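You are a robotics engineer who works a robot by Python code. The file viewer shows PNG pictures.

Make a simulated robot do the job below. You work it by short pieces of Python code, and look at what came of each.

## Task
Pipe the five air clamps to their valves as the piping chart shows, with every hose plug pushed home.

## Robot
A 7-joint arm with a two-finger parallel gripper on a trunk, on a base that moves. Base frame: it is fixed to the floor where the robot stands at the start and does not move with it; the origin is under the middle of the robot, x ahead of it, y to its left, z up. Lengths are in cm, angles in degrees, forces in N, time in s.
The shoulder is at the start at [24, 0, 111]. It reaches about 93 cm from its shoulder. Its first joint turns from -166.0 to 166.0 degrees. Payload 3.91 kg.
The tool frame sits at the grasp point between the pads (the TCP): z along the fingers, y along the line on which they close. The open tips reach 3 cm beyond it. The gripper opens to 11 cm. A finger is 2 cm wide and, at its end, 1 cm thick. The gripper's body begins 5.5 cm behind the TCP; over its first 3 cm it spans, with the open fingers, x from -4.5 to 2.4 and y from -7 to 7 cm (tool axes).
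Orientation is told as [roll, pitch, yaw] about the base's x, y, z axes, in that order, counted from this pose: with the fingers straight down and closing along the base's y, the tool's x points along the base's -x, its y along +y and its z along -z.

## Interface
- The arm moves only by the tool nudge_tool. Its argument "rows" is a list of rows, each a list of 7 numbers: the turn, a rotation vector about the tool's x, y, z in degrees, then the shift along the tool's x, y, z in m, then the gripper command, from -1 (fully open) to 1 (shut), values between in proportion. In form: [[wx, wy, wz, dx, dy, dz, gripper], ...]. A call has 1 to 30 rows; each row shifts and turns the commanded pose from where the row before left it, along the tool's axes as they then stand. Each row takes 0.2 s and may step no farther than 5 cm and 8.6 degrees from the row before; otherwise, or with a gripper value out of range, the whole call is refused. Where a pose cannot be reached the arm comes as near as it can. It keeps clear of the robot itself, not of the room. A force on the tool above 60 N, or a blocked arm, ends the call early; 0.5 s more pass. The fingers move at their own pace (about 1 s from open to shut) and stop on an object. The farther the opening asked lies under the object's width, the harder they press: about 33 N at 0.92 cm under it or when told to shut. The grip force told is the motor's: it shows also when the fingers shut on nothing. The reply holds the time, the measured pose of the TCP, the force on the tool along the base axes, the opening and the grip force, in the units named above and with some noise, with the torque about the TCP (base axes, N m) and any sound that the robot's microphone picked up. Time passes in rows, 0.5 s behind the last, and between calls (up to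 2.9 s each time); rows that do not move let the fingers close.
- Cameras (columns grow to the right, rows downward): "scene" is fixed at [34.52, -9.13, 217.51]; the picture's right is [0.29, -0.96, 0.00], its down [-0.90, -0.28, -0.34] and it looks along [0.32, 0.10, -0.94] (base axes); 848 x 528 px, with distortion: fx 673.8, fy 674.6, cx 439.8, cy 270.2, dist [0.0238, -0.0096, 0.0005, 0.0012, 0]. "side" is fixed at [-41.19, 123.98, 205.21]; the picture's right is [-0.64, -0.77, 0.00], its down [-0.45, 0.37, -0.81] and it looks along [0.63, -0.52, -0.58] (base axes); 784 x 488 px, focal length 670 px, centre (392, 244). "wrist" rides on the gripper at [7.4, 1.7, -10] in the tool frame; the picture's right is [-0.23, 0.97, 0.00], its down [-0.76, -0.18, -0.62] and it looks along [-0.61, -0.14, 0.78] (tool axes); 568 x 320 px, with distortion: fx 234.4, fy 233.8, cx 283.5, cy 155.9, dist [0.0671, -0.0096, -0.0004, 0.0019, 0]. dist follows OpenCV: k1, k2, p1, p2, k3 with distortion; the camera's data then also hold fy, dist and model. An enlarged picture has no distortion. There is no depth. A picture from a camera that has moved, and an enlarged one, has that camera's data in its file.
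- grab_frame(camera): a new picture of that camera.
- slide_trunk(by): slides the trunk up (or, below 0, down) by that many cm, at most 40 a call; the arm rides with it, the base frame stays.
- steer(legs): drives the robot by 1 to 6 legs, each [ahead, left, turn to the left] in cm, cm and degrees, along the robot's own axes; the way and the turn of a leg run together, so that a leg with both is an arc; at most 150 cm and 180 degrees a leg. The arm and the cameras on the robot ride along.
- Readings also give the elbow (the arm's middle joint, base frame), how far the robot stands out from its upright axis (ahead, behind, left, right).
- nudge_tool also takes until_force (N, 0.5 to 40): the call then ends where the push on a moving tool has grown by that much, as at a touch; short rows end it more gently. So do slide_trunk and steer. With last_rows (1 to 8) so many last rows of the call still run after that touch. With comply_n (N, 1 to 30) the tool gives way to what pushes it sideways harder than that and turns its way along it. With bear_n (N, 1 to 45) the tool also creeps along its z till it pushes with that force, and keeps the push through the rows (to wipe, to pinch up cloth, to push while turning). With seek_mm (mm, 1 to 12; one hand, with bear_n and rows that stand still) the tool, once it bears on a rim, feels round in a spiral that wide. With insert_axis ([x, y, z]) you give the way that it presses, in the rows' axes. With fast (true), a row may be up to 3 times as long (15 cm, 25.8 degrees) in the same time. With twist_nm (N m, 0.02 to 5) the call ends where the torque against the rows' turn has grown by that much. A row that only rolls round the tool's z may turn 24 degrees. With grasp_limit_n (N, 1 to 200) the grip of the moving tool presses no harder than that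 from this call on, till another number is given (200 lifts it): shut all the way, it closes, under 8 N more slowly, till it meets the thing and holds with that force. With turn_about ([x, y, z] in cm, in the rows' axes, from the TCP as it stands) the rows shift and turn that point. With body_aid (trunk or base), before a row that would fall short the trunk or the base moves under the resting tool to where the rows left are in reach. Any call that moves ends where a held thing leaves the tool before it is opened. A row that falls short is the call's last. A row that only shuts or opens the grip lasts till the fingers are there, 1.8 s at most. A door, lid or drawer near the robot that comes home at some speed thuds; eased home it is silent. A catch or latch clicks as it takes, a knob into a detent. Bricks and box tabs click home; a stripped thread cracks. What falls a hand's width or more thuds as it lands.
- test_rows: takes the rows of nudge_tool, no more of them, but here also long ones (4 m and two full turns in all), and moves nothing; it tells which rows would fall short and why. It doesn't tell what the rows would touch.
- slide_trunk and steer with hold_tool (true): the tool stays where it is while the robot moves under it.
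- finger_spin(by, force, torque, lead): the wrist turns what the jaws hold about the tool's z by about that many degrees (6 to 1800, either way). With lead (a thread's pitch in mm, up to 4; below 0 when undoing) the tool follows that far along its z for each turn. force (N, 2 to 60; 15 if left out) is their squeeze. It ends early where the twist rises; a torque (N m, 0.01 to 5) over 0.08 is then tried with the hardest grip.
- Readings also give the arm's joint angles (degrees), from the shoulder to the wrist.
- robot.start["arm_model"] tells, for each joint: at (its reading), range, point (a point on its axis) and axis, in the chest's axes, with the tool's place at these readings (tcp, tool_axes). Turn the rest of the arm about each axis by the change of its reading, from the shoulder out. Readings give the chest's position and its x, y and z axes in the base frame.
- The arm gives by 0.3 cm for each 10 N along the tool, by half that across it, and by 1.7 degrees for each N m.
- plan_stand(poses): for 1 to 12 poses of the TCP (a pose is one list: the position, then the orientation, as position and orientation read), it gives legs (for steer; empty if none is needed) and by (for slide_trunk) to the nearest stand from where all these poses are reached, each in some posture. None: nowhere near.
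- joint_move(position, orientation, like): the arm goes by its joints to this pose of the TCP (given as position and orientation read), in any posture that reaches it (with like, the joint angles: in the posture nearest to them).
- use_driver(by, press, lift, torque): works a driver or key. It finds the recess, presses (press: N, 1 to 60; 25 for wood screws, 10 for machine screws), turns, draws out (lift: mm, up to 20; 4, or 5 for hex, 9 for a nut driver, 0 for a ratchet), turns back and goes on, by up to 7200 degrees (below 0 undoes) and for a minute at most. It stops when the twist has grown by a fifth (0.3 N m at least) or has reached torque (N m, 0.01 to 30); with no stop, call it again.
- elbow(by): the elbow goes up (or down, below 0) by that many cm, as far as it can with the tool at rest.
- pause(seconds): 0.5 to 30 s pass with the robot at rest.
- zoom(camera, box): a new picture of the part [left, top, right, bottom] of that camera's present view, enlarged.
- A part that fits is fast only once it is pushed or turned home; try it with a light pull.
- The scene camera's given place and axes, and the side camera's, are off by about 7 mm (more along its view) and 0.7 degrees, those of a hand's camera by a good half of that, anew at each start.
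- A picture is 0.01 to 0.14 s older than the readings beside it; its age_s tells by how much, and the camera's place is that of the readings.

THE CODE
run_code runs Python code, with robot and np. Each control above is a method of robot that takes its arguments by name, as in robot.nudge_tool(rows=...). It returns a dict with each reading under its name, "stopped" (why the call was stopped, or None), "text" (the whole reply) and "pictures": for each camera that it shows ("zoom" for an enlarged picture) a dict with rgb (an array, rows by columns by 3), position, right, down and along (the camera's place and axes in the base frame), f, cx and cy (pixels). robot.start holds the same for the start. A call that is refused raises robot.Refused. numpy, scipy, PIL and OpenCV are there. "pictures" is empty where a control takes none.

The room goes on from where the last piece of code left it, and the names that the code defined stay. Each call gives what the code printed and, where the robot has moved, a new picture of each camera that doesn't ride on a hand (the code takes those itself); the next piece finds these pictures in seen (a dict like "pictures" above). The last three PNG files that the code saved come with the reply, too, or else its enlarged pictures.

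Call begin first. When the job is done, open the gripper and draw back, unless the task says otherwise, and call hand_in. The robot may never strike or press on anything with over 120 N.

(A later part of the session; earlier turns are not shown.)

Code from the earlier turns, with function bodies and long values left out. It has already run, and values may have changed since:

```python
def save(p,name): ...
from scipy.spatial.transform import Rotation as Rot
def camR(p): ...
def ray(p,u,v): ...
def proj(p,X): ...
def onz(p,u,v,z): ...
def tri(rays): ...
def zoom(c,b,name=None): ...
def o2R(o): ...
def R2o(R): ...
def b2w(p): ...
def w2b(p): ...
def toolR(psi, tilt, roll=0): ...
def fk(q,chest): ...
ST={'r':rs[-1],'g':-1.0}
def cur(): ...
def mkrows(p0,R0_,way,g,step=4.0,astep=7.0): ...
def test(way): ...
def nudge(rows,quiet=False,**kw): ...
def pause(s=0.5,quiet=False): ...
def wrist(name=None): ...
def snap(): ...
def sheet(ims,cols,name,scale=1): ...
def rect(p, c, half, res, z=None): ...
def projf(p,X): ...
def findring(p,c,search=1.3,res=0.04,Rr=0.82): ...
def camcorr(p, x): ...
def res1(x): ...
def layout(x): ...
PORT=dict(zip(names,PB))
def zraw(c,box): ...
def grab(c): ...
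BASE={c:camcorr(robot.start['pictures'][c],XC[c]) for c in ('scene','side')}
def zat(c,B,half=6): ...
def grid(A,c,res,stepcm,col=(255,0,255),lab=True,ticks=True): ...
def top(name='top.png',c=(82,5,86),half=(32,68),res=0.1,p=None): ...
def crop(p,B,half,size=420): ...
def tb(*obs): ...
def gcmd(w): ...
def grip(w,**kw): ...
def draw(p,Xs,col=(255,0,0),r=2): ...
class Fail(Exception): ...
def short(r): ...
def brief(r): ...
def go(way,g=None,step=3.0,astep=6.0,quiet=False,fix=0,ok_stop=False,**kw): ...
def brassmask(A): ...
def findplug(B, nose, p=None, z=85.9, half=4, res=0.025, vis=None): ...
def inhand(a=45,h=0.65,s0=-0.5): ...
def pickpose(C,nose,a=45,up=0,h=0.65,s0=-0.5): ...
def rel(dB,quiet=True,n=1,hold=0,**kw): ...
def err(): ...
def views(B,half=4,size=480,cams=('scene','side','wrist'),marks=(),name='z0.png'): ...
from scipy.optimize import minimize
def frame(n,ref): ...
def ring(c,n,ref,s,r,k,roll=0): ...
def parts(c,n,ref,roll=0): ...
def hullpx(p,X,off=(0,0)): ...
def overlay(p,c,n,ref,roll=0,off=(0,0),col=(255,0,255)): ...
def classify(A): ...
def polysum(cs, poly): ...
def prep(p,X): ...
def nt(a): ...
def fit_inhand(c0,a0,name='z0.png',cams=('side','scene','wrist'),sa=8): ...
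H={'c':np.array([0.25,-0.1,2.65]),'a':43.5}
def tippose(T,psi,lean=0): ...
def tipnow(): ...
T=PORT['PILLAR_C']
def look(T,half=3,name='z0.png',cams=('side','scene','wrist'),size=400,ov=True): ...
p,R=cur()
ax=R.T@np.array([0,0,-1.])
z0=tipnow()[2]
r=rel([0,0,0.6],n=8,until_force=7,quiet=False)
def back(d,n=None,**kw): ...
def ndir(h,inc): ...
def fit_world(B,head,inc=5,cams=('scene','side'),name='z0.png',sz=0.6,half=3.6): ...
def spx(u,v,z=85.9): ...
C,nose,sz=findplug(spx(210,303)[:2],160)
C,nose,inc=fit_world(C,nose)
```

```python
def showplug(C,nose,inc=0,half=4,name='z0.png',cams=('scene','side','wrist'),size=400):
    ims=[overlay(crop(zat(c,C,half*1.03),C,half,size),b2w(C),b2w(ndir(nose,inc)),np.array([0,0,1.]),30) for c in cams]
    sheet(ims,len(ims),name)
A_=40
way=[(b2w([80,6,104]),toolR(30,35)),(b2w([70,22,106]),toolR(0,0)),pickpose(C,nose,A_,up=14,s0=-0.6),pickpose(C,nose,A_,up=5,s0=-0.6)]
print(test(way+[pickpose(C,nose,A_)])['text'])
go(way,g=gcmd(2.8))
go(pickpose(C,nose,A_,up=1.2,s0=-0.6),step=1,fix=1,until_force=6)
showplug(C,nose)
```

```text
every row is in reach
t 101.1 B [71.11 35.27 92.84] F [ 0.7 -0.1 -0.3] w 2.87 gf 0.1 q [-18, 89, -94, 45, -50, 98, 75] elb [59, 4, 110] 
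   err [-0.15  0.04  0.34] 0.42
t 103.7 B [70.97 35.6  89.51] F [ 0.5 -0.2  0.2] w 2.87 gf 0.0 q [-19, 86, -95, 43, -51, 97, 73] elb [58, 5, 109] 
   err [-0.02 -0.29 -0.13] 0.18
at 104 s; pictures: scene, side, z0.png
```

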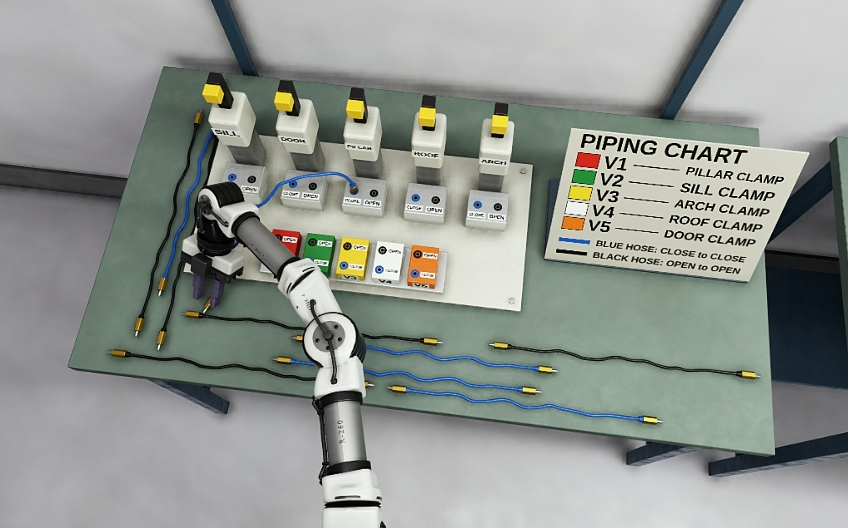

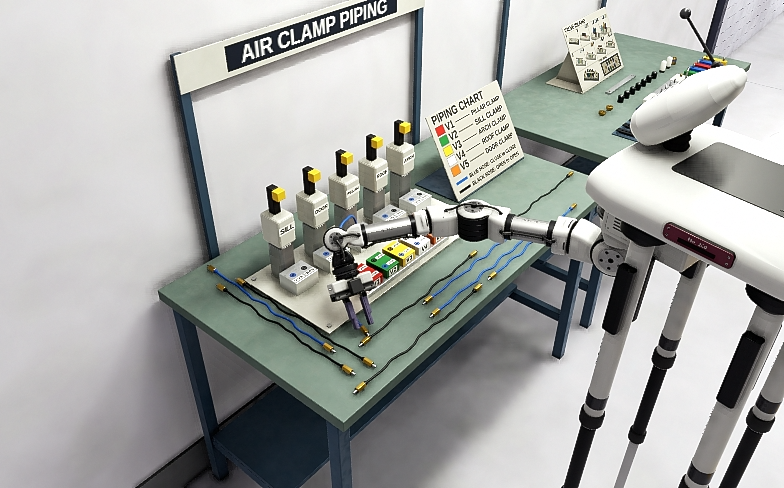

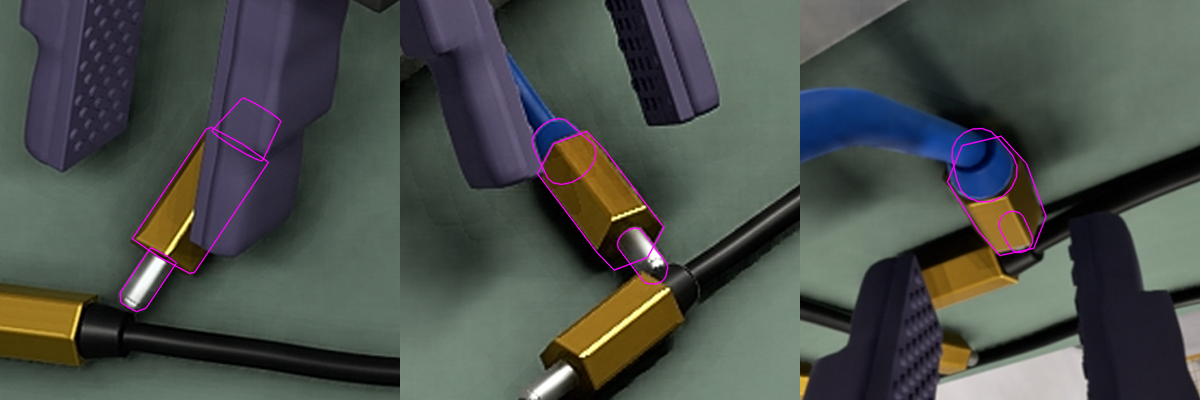

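```python
def settle(pose,n=3,tol=0.08,gain=0.6):
    for k in range(n):
        p,R=cur();e=pose[0]-p;rv=Rot.from_matrix(R.T@pose[1]).as_rotvec(degrees=True)
        if np.linalg.norm(e)<tol and np.linalg.norm(rv)<0.6: break
        nudge([[*map(float,rv*gain),*map(float,R.T@e*gain/100),ST['g']]],quiet=True)
    p,R=cur();return w2b(pose[0]-p)
def grasp(C,nose,a,s0=-0.6,inc=0,zt=84.96):
    print('settle',settle(pickpose(C,nose,a-inc,up=1.2,s0=s0),n=2,tol=0.15))
    r=rel([0,0,-2.0],n=13,until_force=3)
    p,R=cur();zc=w2b(p+R@[1,0,3])[2];print('corner z',round(zc,2),'stopped' if r['stopped'] else 'NO TOUCH')
    if zc>zt+0.35: raise Fail('touched high')
    rel([0,0,0.06]);p,R=cur();c=R.T@(b2w(C)-p);c[1]=-0.1
    r=grip(0)
    if not 1.15<r['width']<1.5: raise Fail('width')
    H['c']=c+[0.1,0,0];H['a']=a;print('nominal in hand',H)
_nudge=nudge
def nudge(rows,quiet=False,**kw):
    r=robot.nudge_tool(rows=rows,**kw); ST['r']=r
    heard=[l for l in r['text'].split('\n') if l.startswith('heard')]
    if not quiet or (r['stopped'] and 'as much as was asked' not in r['stopped']): brief(r)
    elif heard: print(heard)
    return r
def brief(r):
    p=w2b(r['position'])
    print('t',r['time_s'],'B',p,'F',w2b(r.get('mean force',r['wrist_force'])).round(1),'w',r['width'],'q',np.round(r['joint angles']).astype(int).tolist(),'elb',np.round(w2b(r['elbow'])).astype(int).tolist(),'STOP:'+str(r['stopped'])[:90] if r['stopped'] else '')
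    extra=[l for l in r['text'].split('\n') if l.split(':')[0] not in ('time_s','position','orientation','wrist_force','mean force','moment','width','finger_force','joint angles','elbow','trunk travel left (down, up)','robot x, y, heading','stands out','chest position','chest axes',"joints allow a turn about the tool's z of") and l!=r['stopped']]
    if extra: print('   ',extra)
grasp(C,nose,A_)
rel([0,0,6],n=4)
T=PORT['V1_C']
way=[(b2w([71,33,99]),toolR(-20,0)),tippose([76,27,95],-15),tippose(T+[0,0,3],-10)]
print(test(way)['text'])
go(way,step=2.5);pause(quiet=True)
c,a=fit_inhand(H['c'],H['a'])
```

```text
settle [-0.04  0.01 -0.15]
corner z 84.99 stopped
t 108.8 B [71.05 35.26 87.94] F [-0.  -0.   0.2] w 1.35 q [-19, 85, -95, 43, -52, 96, 72] elb [59, 4, 108] 
nominal in hand {'c': array([-0.02, -0.1 ,  2.76]), 'a': 40}
every row is in reach
t 114.1 B [76.96 24.24 98.06] F [-0.5 -0.2 -0.3] w 1.35 q [1, 108, -104, 106, -125, 85, 110] elb [58, -8, 122] 
   err [-0.07 -0.2  -0.04] 0.35
inhand c [ 0.22 -0.1   3.07] a 38.1 roll 3 offs [-0.37 -0.11 -0.05  0.01] J -0.53
at 115 s; pictures: scene, side, z0.png
```

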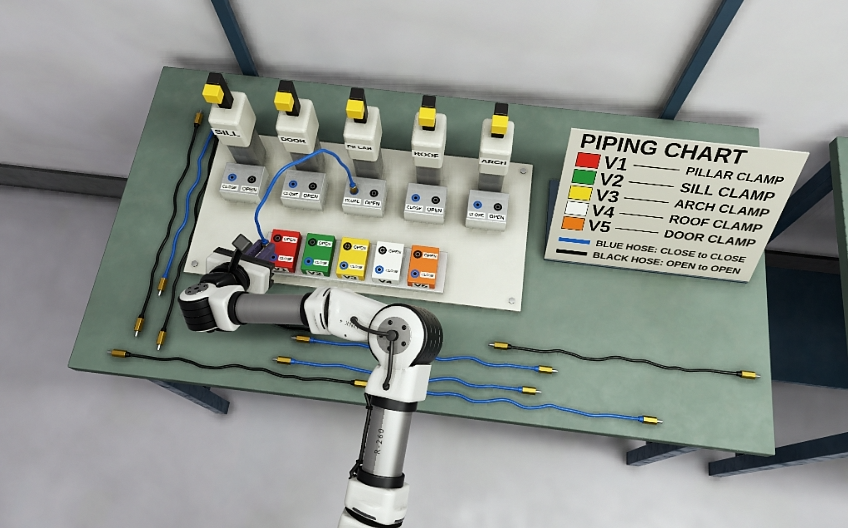

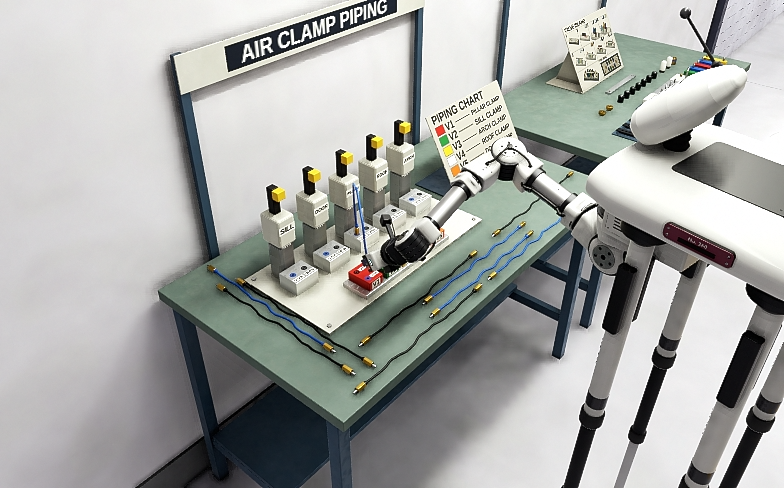

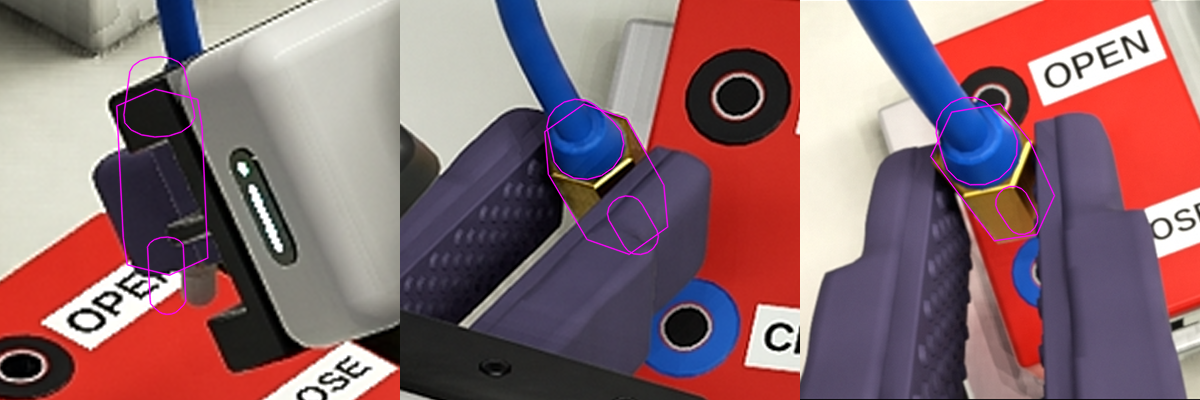

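```python
go(tippose(T+[0,0,0.5],-10),step=1,quiet=True);print(settle(tippose(T+[0,0,0.4],-10)))
look(T)
```

```text
[ 0.09  0.07 -0.06]
at 117 s; pictures: scene, side, z0.png
```

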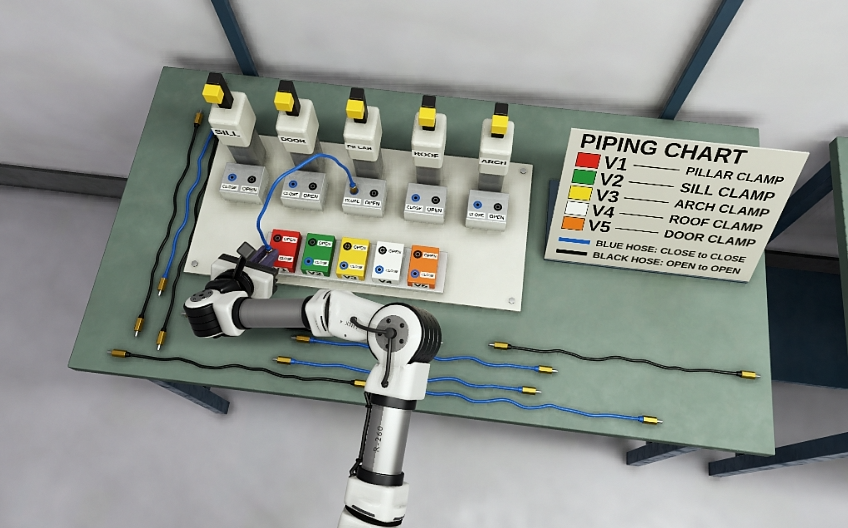

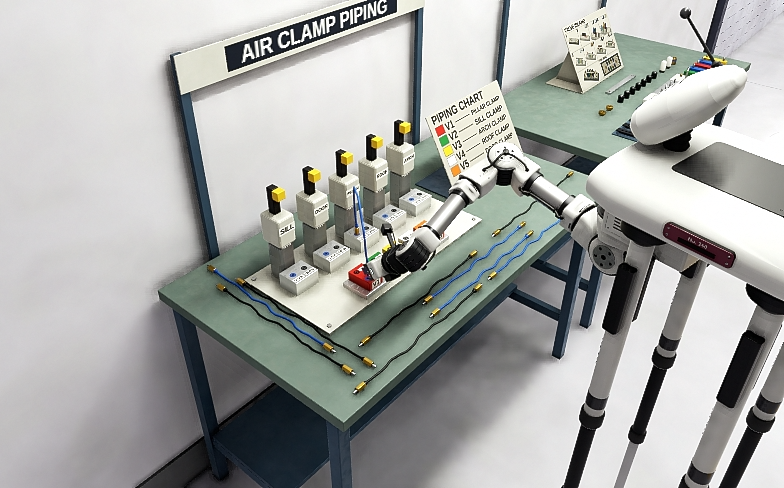

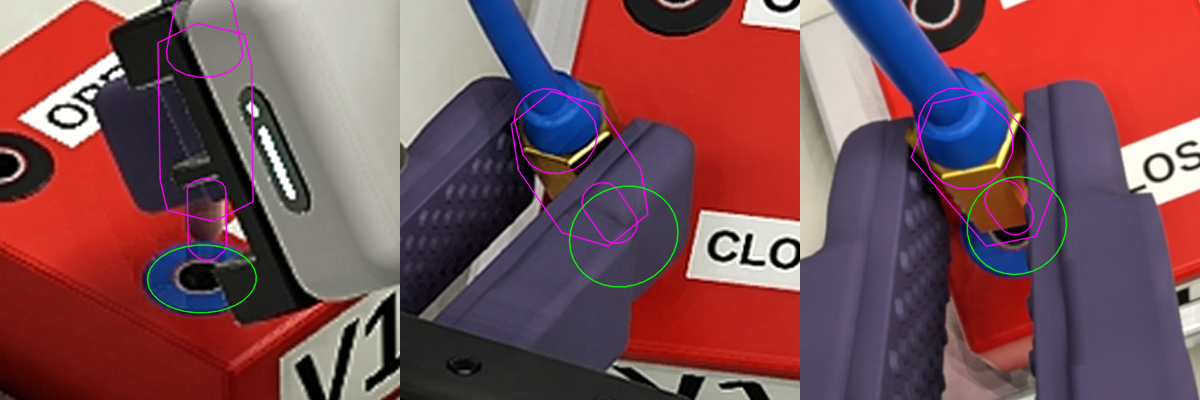

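```python
def push(T,force=20,seek=4):
    r=rel([0,0,-1.6],n=14,until_force=4)
    print('touch: tip-port',tipnow()-T,'F',w2b(r['wrist_force']).round(1))
    p,R=cur();ax=R.T@np.array([0,0,-1.])
    r=nudge([[0,0,0,0,0,0,1]]*10,bear_n=force,seek_mm=seek,insert_axis=[float(x) for x in ax])
    print('after: tip-port',tipnow()-T,'ori',r['orientation'])
    return 'snap' in ''.join(l for l in r['text'].split('\n') if l.startswith('heard'))
rel([-0.05,0.04,0])
ok=push(T);print(ok)
look(T)
```

```text
touch: tip-port [-0.09  0.08 -0.72] F [1.2 0.9 0.3]
t 123.7 B [76.62 24.29 93.45] F [-0.8  0.4  7.5] w 1.35 q [-1, 104, -110, 106, -132, 87, 116] elb [59, -6, 119] STOP:stopped in row 10: it sank and bears again, or is held from two sides; the commanded pose 
    ['the tool went since the first touch: [-0.16, 0.06, -0.74]', 'heard: snap']
after: tip-port [-0.02  0.16 -1.43] ori [0.6, 53.6, -179.7]
True
at 124 s; pictures: scene, side, z0.png
```

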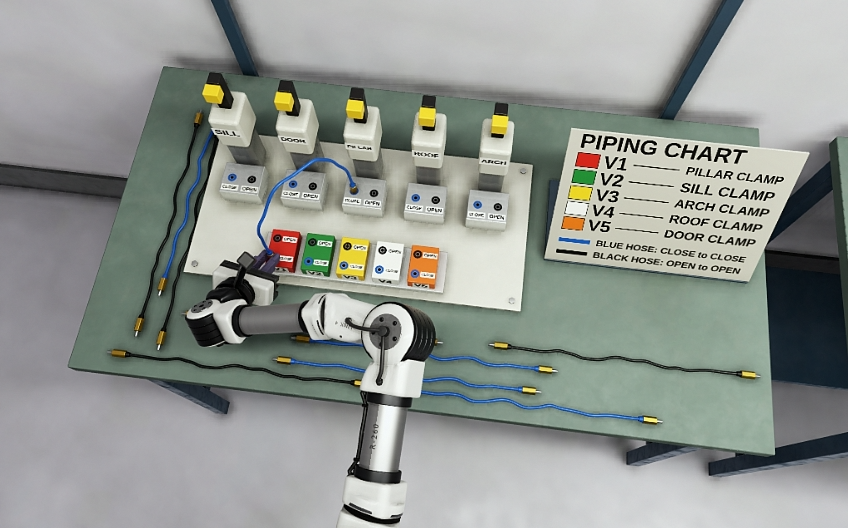

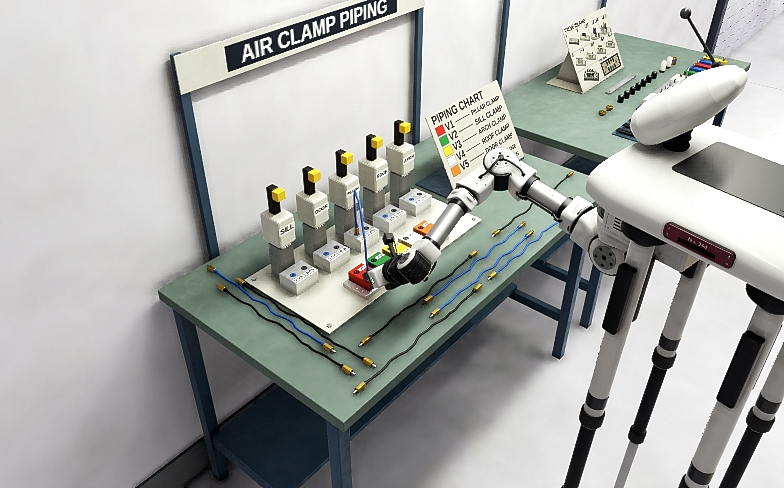

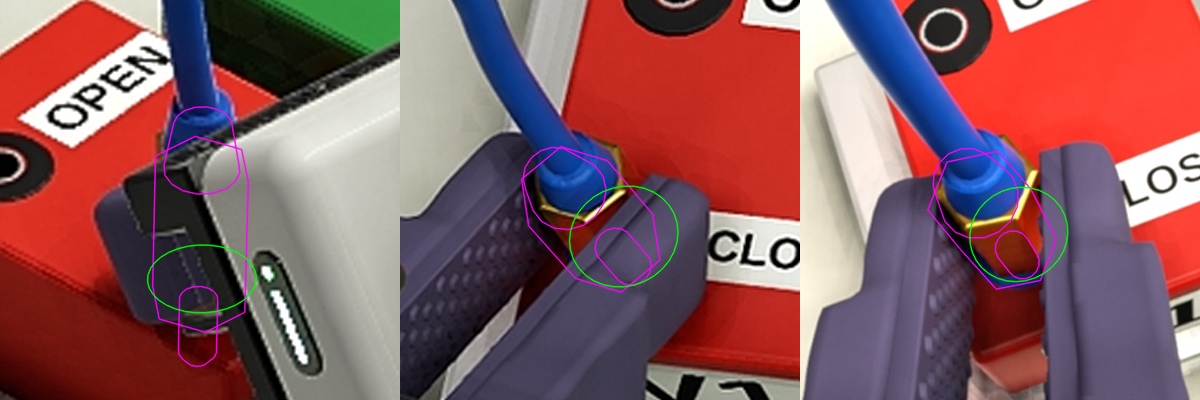

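```python
def tug_release(d=8,w=2.4):
    p0=cur()[0]
    rel([0,0,0.6],n=6,until_force=9);r=pause(quiet=True)
    F=r['mean force'][2];dz=cur()[0][2]-p0[2]
    print('tug Fz',round(F,1),'dz',round(dz,2))
    if not(F<-3 and dz<0.25): raise Fail('tug')
    rel([0,0,-0.2])
    ST['g']=gcmd(w);nudge([[0,0,0,0,0,0,ST['g']]],quiet=True)
    r=back(d,until_force=6)
    if r['stopped']: raise Fail('snag')
tug_release()
look(T,ov=False,half=3.5)
go((b2w([66,-2,104]),toolR(45,10)))
views(np.array([88,18,95.]),17,size=560,cams=('scene','side'),name='z1.png');
```

```text
tug Fz -4.5 dz 0.02
t 131.2 B [70.41 25.41 98.22] F [-0.2  0.7 -0.3] w 2.35 q [-2, 108, -104, 115, -126, 96, 119] elb [58, -6, 122] 
t 134.1 B [ 65.96  -2.24 104.  ] F [ 0.5  0.4 -0.2] w 2.35 q [54, 104, -77, 120, -74, 84, 14] elb [42, -34, 120] 
   err [0.04 0.24 0.  ] 0.61
at 134 s; pictures: scene, side, z0.png, z1.png
```

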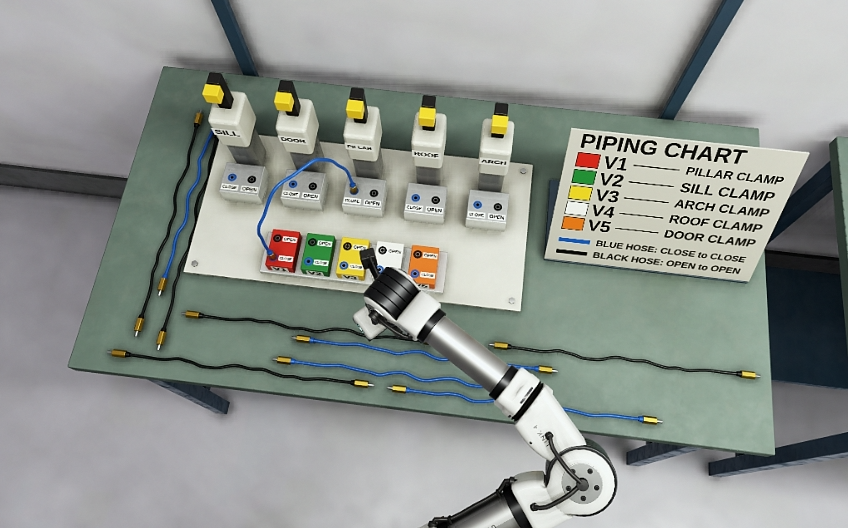

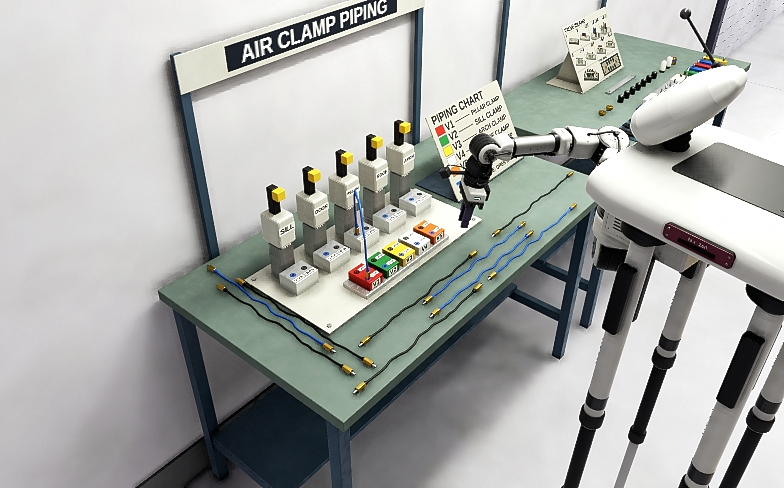

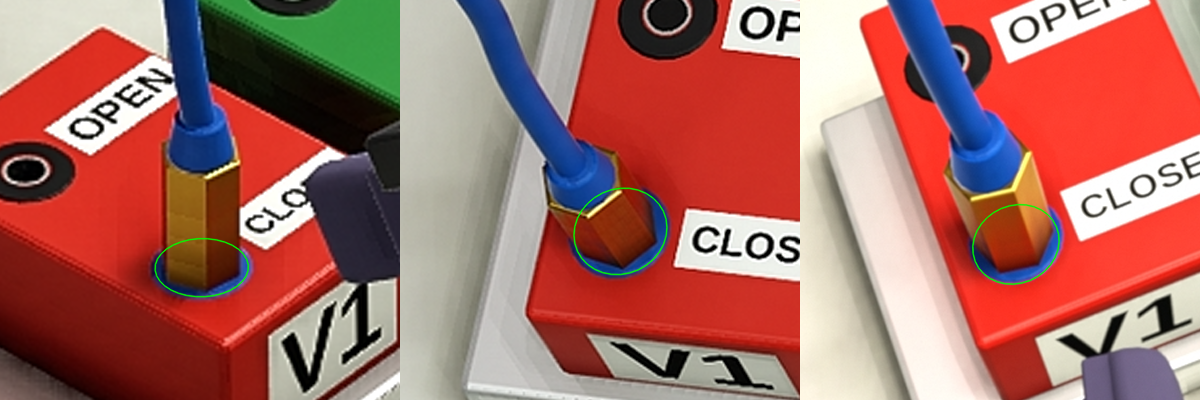

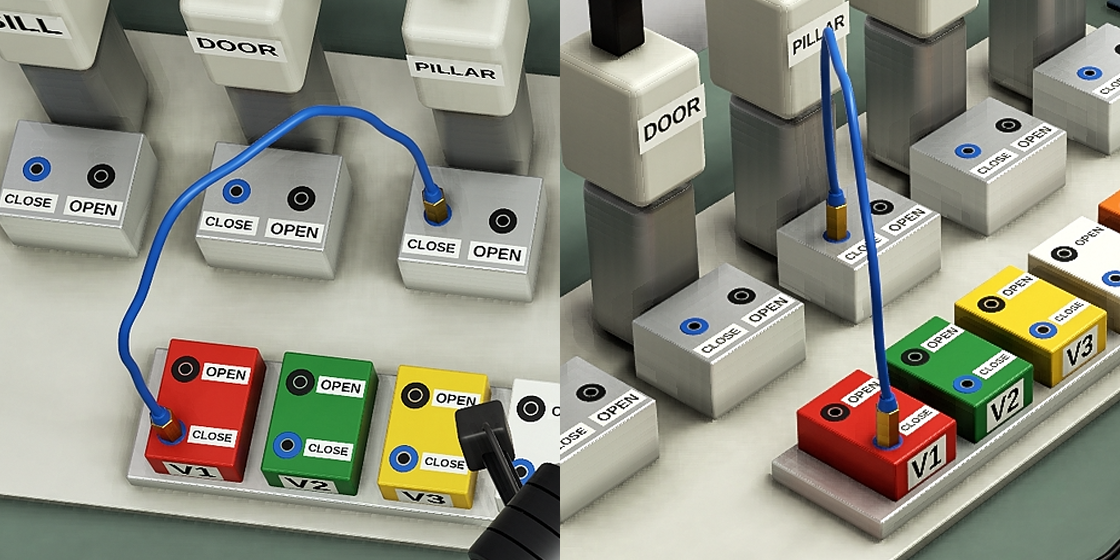

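```python
def approach(C,nose,a,via=(),s0=-0.6,inc=0,w=2.8,hi=8):
    way=list(via)+[pickpose(C,nose,a-inc,up=hi,s0=s0),pickpose(C,nose,a-inc,up=4,s0=s0)]
    t=test(way+[pickpose(C,nose,a-inc,s0=s0)])['text']
    if 'every row is in reach' not in t: print(t);raise Fail('reach')
    go(way,g=gcmd(w),quiet=True)
    go(pickpose(C,nose,a-inc,up=1.2,s0=s0),step=1,until_force=6)
def fit_w(name='z0.png',cams=('side','wrist'),apply=False):
    p,R=cur();c0=H['c'].copy();a0=H['a'];X=p+R@c0
    vs=[crop(zat(c,w2b(X),3.2),w2b(X),3.2,400) for c in cams];cs,sc=prep(vs[-1],X)
    n0=nt(a0);m0=np.cross([0,1,0],n0);Y=np.array([0,1.,0])
    def pose(x): return c0+x[0]*m0+x[1]*Y+x[2]*n0,a0+x[3]*10
    def cost(x):
        ct,a=pose(x);c=p+R@ct;n=R@nt(a)
        hx=np.r_[ring(c,n,R[:,1],-1.28,0.74,6,x[4]*30),ring(c,n,R[:,1],1.28,0.74,6,x[4]*30)]
        return -polysum(cs,hullpx(vs[-1],hx))*sc*sc+0.006*((x[0]/0.3)**2+(x[1]/0.05)**2+(x[2]/0.15)**2+(x[3]*10/4)**2)+0.002*x[4]**2
    f=min((minimize(cost,np.array([0,0,0,0,s]),method='L-BFGS-B',options=dict(eps=0.01,maxiter=40)) for s in (0,0.6,-0.6)),key=lambda f:f.fun)
    c,a=pose(f.x)
    ims=[overlay(v,p+R@c,R@nt(a),R[:,1],f.x[4]*30) for v in vs]
    if name: sheet(ims,len(ims),name)
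    print('inhand c',c,'a',round(a,1),'d(m,y,n)',f.x[:3],'roll',round(f.x[4]*30),'tip shift',(c+2.5*nt(a)-c0-2.5*n0)@m0,'J',round(f.fun,2))
    if apply: H['c'],H['a']=c,a
    return c,a
go((b2w([66,10,106]),toolR(80,-10)),quiet=True)
C,nose,sz=findplug([67,-9.7],-90);print(C,nose,sz)
approach(C,nose,45,s0=-0.5)
grasp(C,nose,45,s0=-0.5)
rel([0,0,7],n=4)
go([(b2w([67,-7,99]),toolR(90,0)),tippose([68,-4,94],80)],step=2.5);pause(quiet=True)
c,a=fit_w()
```

```text
Traceback (most recent call last):
  File "code30", line 25, in <module>
    C,nose,sz=findplug([67,-9.7],-90);print(C,nose,sz)
              ~~~~~~~~^^^^^^^^^^^^^^^
  File "code13", line 38, in findplug
    if not cand: raise Fail('no plug')
                 ^^^^^^^^^^^^^^^^^^^^^
Fail: no plug
at 136 s; pictures: scene, side, 253_zoom.png
```

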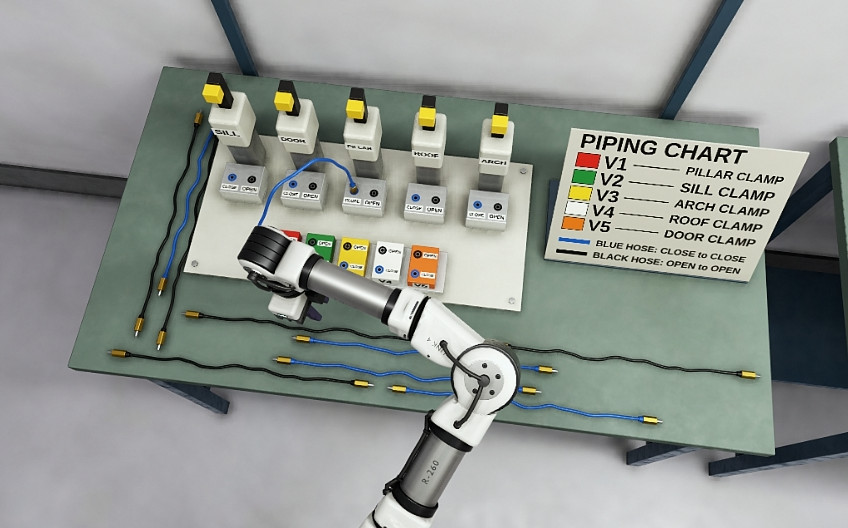

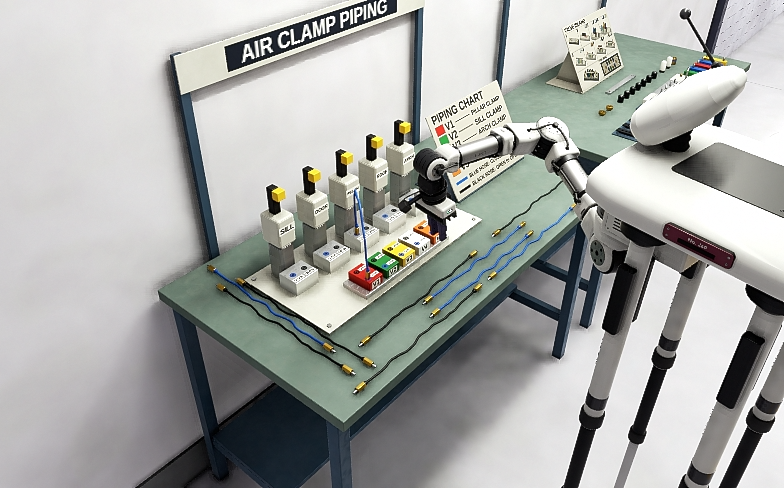

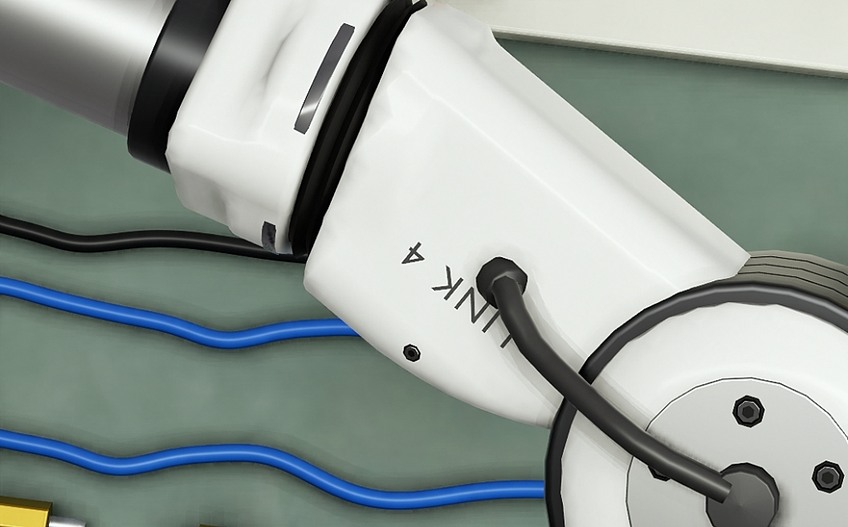

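```python
def findplug2(B,nose,cam='side',vis=None): return findplug(B,nose,p=zat(cam,[B[0],B[1],85.9],5),vis=vis)
C,nose,sz=findplug2([67,-9.7],-90);print(C,nose,sz)
approach(C,nose,45,s0=-0.5)
showplug(C,nose,name='z1.png')
grasp(C,nose,45,s0=-0.5)
rel([0,0,7],n=4)
go([(b2w([67,-7,99]),toolR(90,0)),tippose([68,-4,94],80)],step=2.5);pause(quiet=True)
c,a=fit_w()
```

```text
[ 67.05 -10.17  85.9 ] -90.0 (np.float64(1.6), np.float64(3.25))
t 139.7 B [67.12 -8.38 89.11] F [-0.9 -0.6 -0.8] w 2.85 q [27, 107, -114, 114, -96, 104, -17] elb [53, -23, 120] 
   err [-0.07  0.12  0.17] 0.21
settle [ 0.06 -0.   -0.  ]
corner z 85.48 stopped
Traceback (most recent call last):
  File "code31", line 6, in <module>
    grasp(C,nose,45,s0=-0.5)
    ~~~~~^^^^^^^^^^^^^^^^^^^
  File "code26", line 12, in grasp
    if zc>zt+0.35: raise Fail('touched high')
                   ^^^^^^^^^^^^^^^^^^^^^^^^^^
Fail: touched high
at 143 s; pictures: scene, side, z1.png
```

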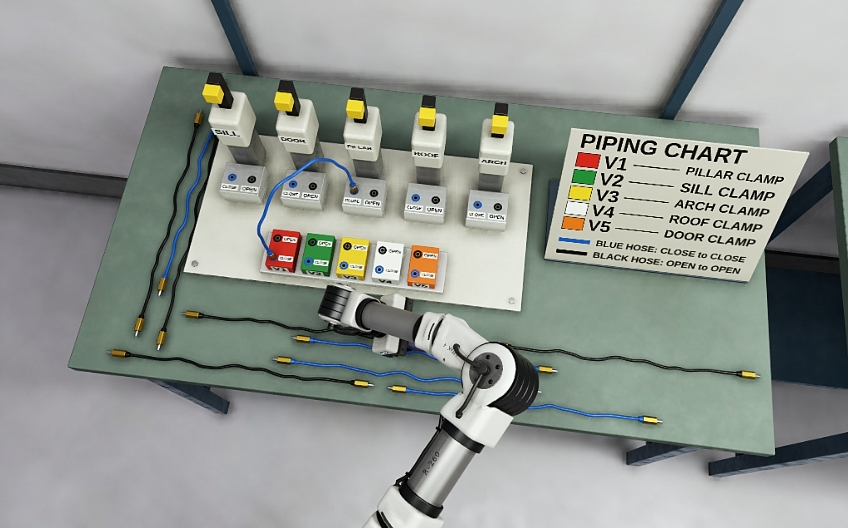

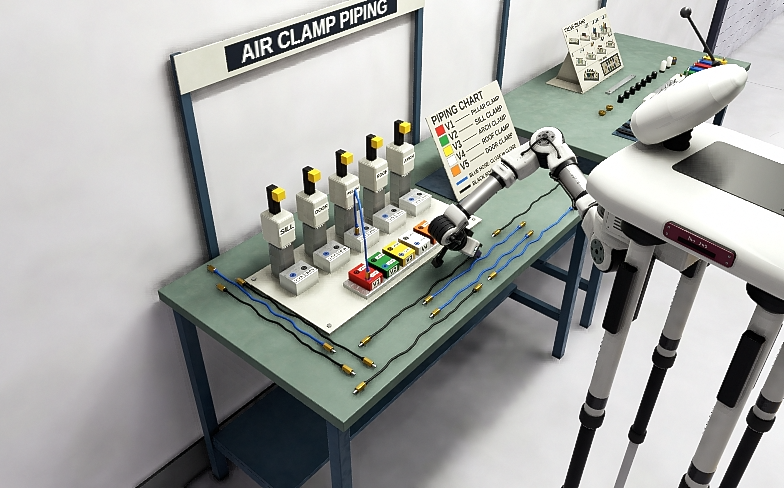

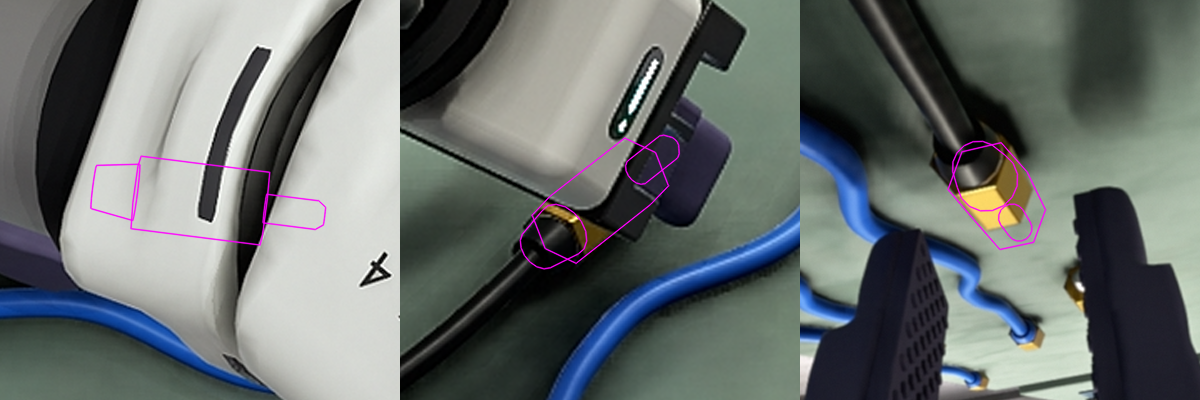

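```python
showplug(C,nose,name='z1.png',cams=('side','wrist'))
rel([0,0,1.0],n=2)
C=np.array([67.05,-9.85,85.9])
grip(2.2)
grasp(C+[0.15,0,0],nose,45,s0=-0.5)
rel([0,0,7],n=4)
go([(b2w([67,-7,99]),toolR(90,0)),tippose([68,-4,94],80)],step=2.5);pause(quiet=True)
c,a=fit_w()
```

```text
t 144.5 B [66.95 -8.18 89.19] F [0.  0.1 0.1] w 2.15 q [26, 109, -116, 114, -95, 102, -17] elb [53, -22, 122] 
settle [ 0.02 -0.08  0.02]
corner z 84.94 stopped
t 150.1 B [67.34 -8.06 87.99] F [ 0.  -0.   0.5] w 1.37 q [25, 108, -117, 112, -96, 102, -16] elb [54, -22, 120] 
nominal in hand {'c': array([ 0.31, -0.1 ,  2.74]), 'a': 45}
t 154.9 B [67.6  -6.19 98.24] F [-0.1  0.2  0. ] w 1.37 q [68, 80, -82, 115, -64, 69, -47] elb [34, -38, 106] 
   err [ 0.12  0.05 -0.02] 0.54
inhand c [0.37 0.   2.82] a 45.1 d(m,y,n) [0.09 0.1  0.01] roll -1 tip shift 0.09857352646277757 J -0.57
at 156 s; pictures: scene, side, z1.png, z0.png
```

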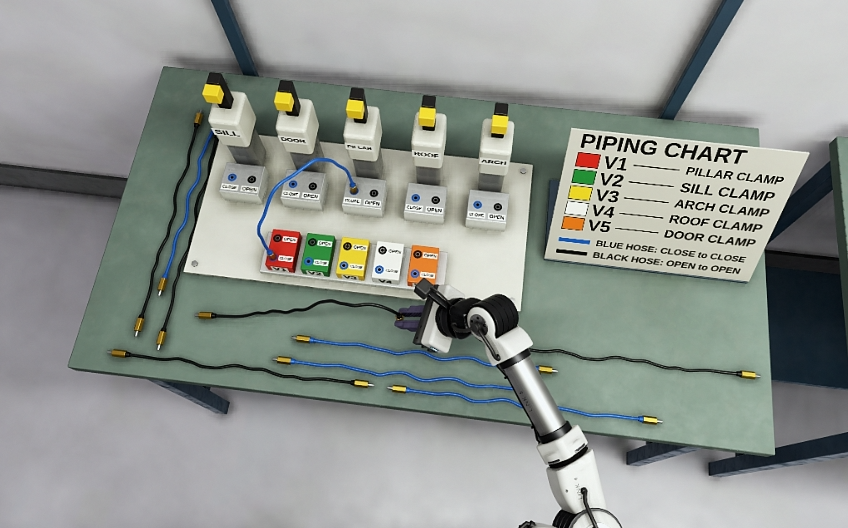

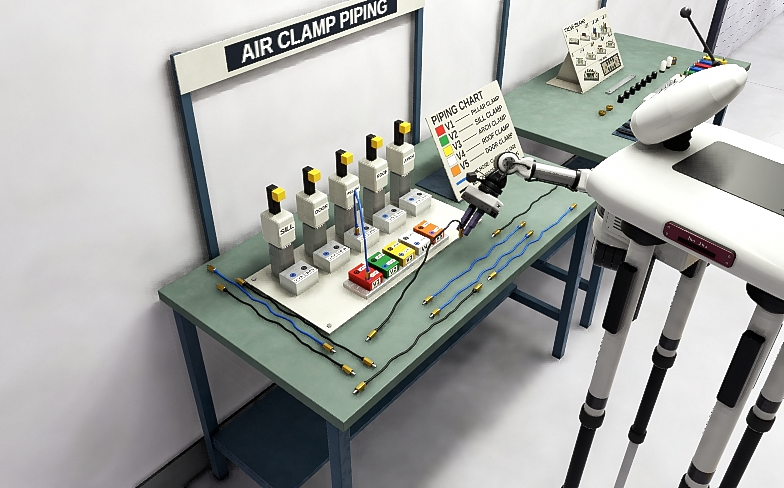

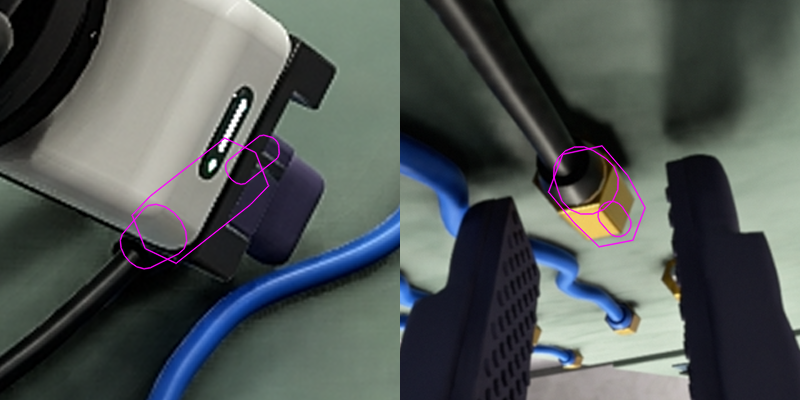

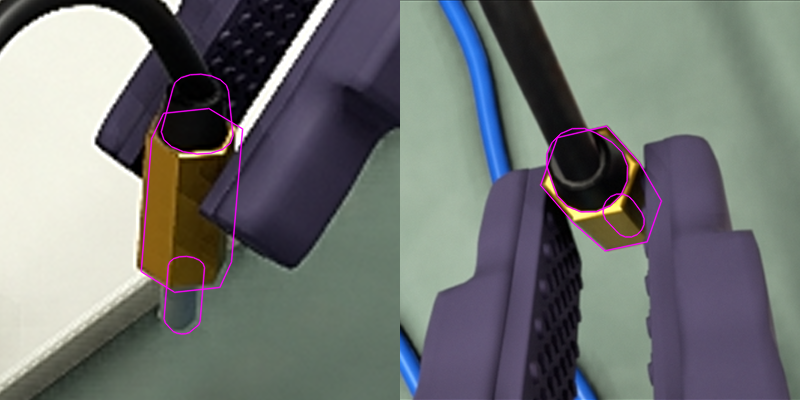

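```python
H['c'],H['a']=c*[1,0,1]+[0,-0.07,0],a
T=PORT['PILLAR_O']
def carry(T,psi,via,lean=0,hi=3):
    way=list(via)+[tippose(T+[0,0,hi],psi,lean)]
    t=test(way+[tippose(T-[0,0,1.5],psi,lean)])['text']
    if 'every row is in reach' not in t: print(t);raise Fail('reach')
    go(way,step=2.5,quiet=True)
    go(tippose(T+[0,0,0.6],psi,lean),step=1,until_force=6)
    print('settle',settle(tippose(T+[0,0,0.45],psi,lean)))
carry(T,45,[tippose([76,-4,97],65),tippose([88,1,97],45)])
look(T)
```

```text
t 160.2 B [94.04  4.23 95.56] F [-1.  -0.   0.1] w 1.37 q [31, 88, -90, 78, -85, 46, -10] elb [53, -25, 110] 
   err [ 0.12  0.1  -0.  ] 0.49
settle [ 0.05 -0.1  -0.05]
at 162 s; pictures: scene, side, z0.png
```

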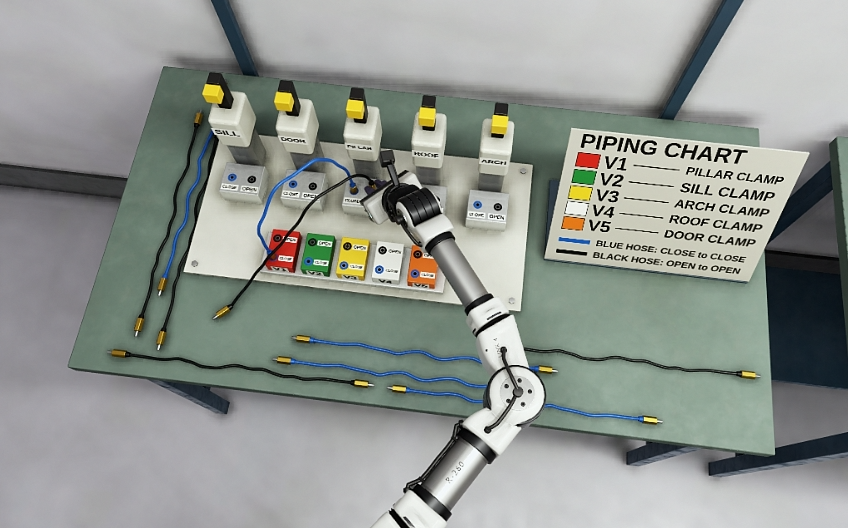

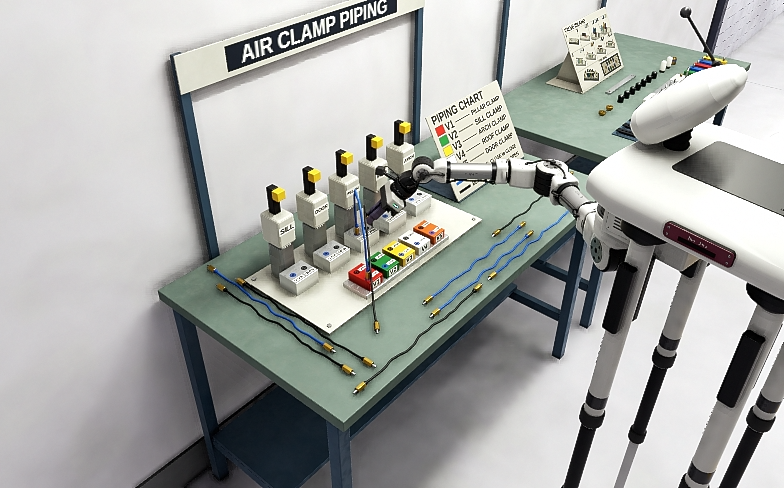

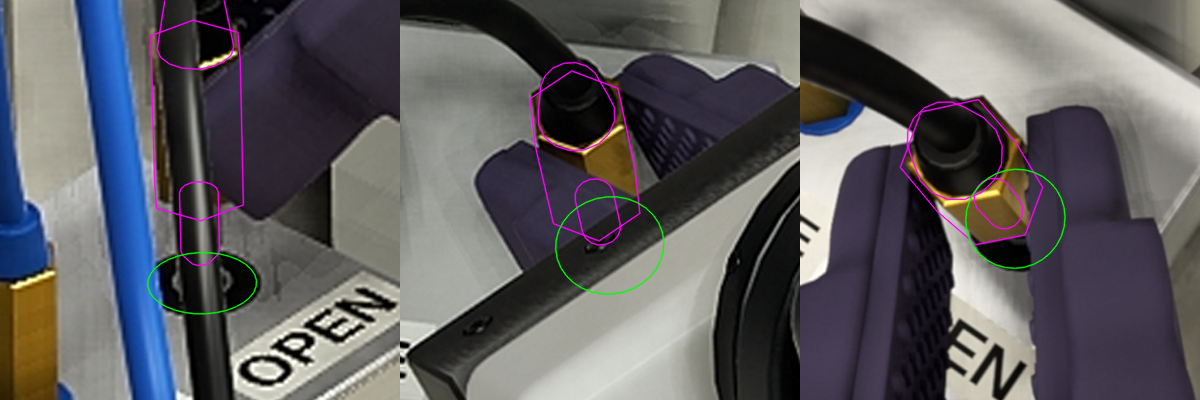

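```python
DONE=['PILLAR_C','V1_C']
def finish(nm,force=20,d=8):
    T=PORT[nm]
    if not push(T,force): look(T);raise Fail('no snap')
    tug_release(d);DONE.append(nm)
    look(T,ov=False,half=3.5)
finish('PILLAR_O')
go([(b2w([74,-14,106]),toolR(45,30)),(b2w([64,-16,108]),toolR(45,10))])
C,nose,sz=findplug(spx(222,312)[:2],130);print(C,nose,sz)
C,nose,inc=fit_world(C,nose,name='z1.png')
top(c=(80,15,86),half=(28,40),res=0.08)
```

```text
touch: tip-port [ 0.15  0.01 -0.44] F [0.5 0.9 0.7]
t 168.4 B [94.09  4.18 93.47] F [-0.7  0.   7.8] w 1.37 q [32, 85, -90, 79, -86, 42, -12] elb [53, -26, 109] STOP:stopped in row 10: it sank and bears again, or is held from two sides; the commanded pose 
    ['the tool went since the first touch: [-0.07, -0.14, -0.73]', 'heard: snap']
after: tip-port [ 0.07  0.   -1.37] ori [-0.2, 47.8, -125.1]
tug Fz -6.8 dz 0.03
t 175.6 B [89.93  0.02 99.1 ] F [-1.1 -0.2  0.6] w 2.35 q [41, 89, -87, 90, -84, 45, -9] elb [49, -30, 111] 
t 178.4 B [ 63.89 -15.95 108.  ] F [ 0.6 -0.1  0.1] w 2.35 q [73, 108, -74, 117, -65, 85, -8] elb [31, -38, 124] 
   err [ 0.11 -0.05  0.  ] 0.23
[67.69 32.89 85.9 ] 135.75 (np.float64(1.48), np.float64(2.68))
plug [67.74 32.88 85.86] head 134.1 inc 3.5 roll 1 J -5.91
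at 178 s; pictures: scene, side, z0.png, z1.png, top.png
```

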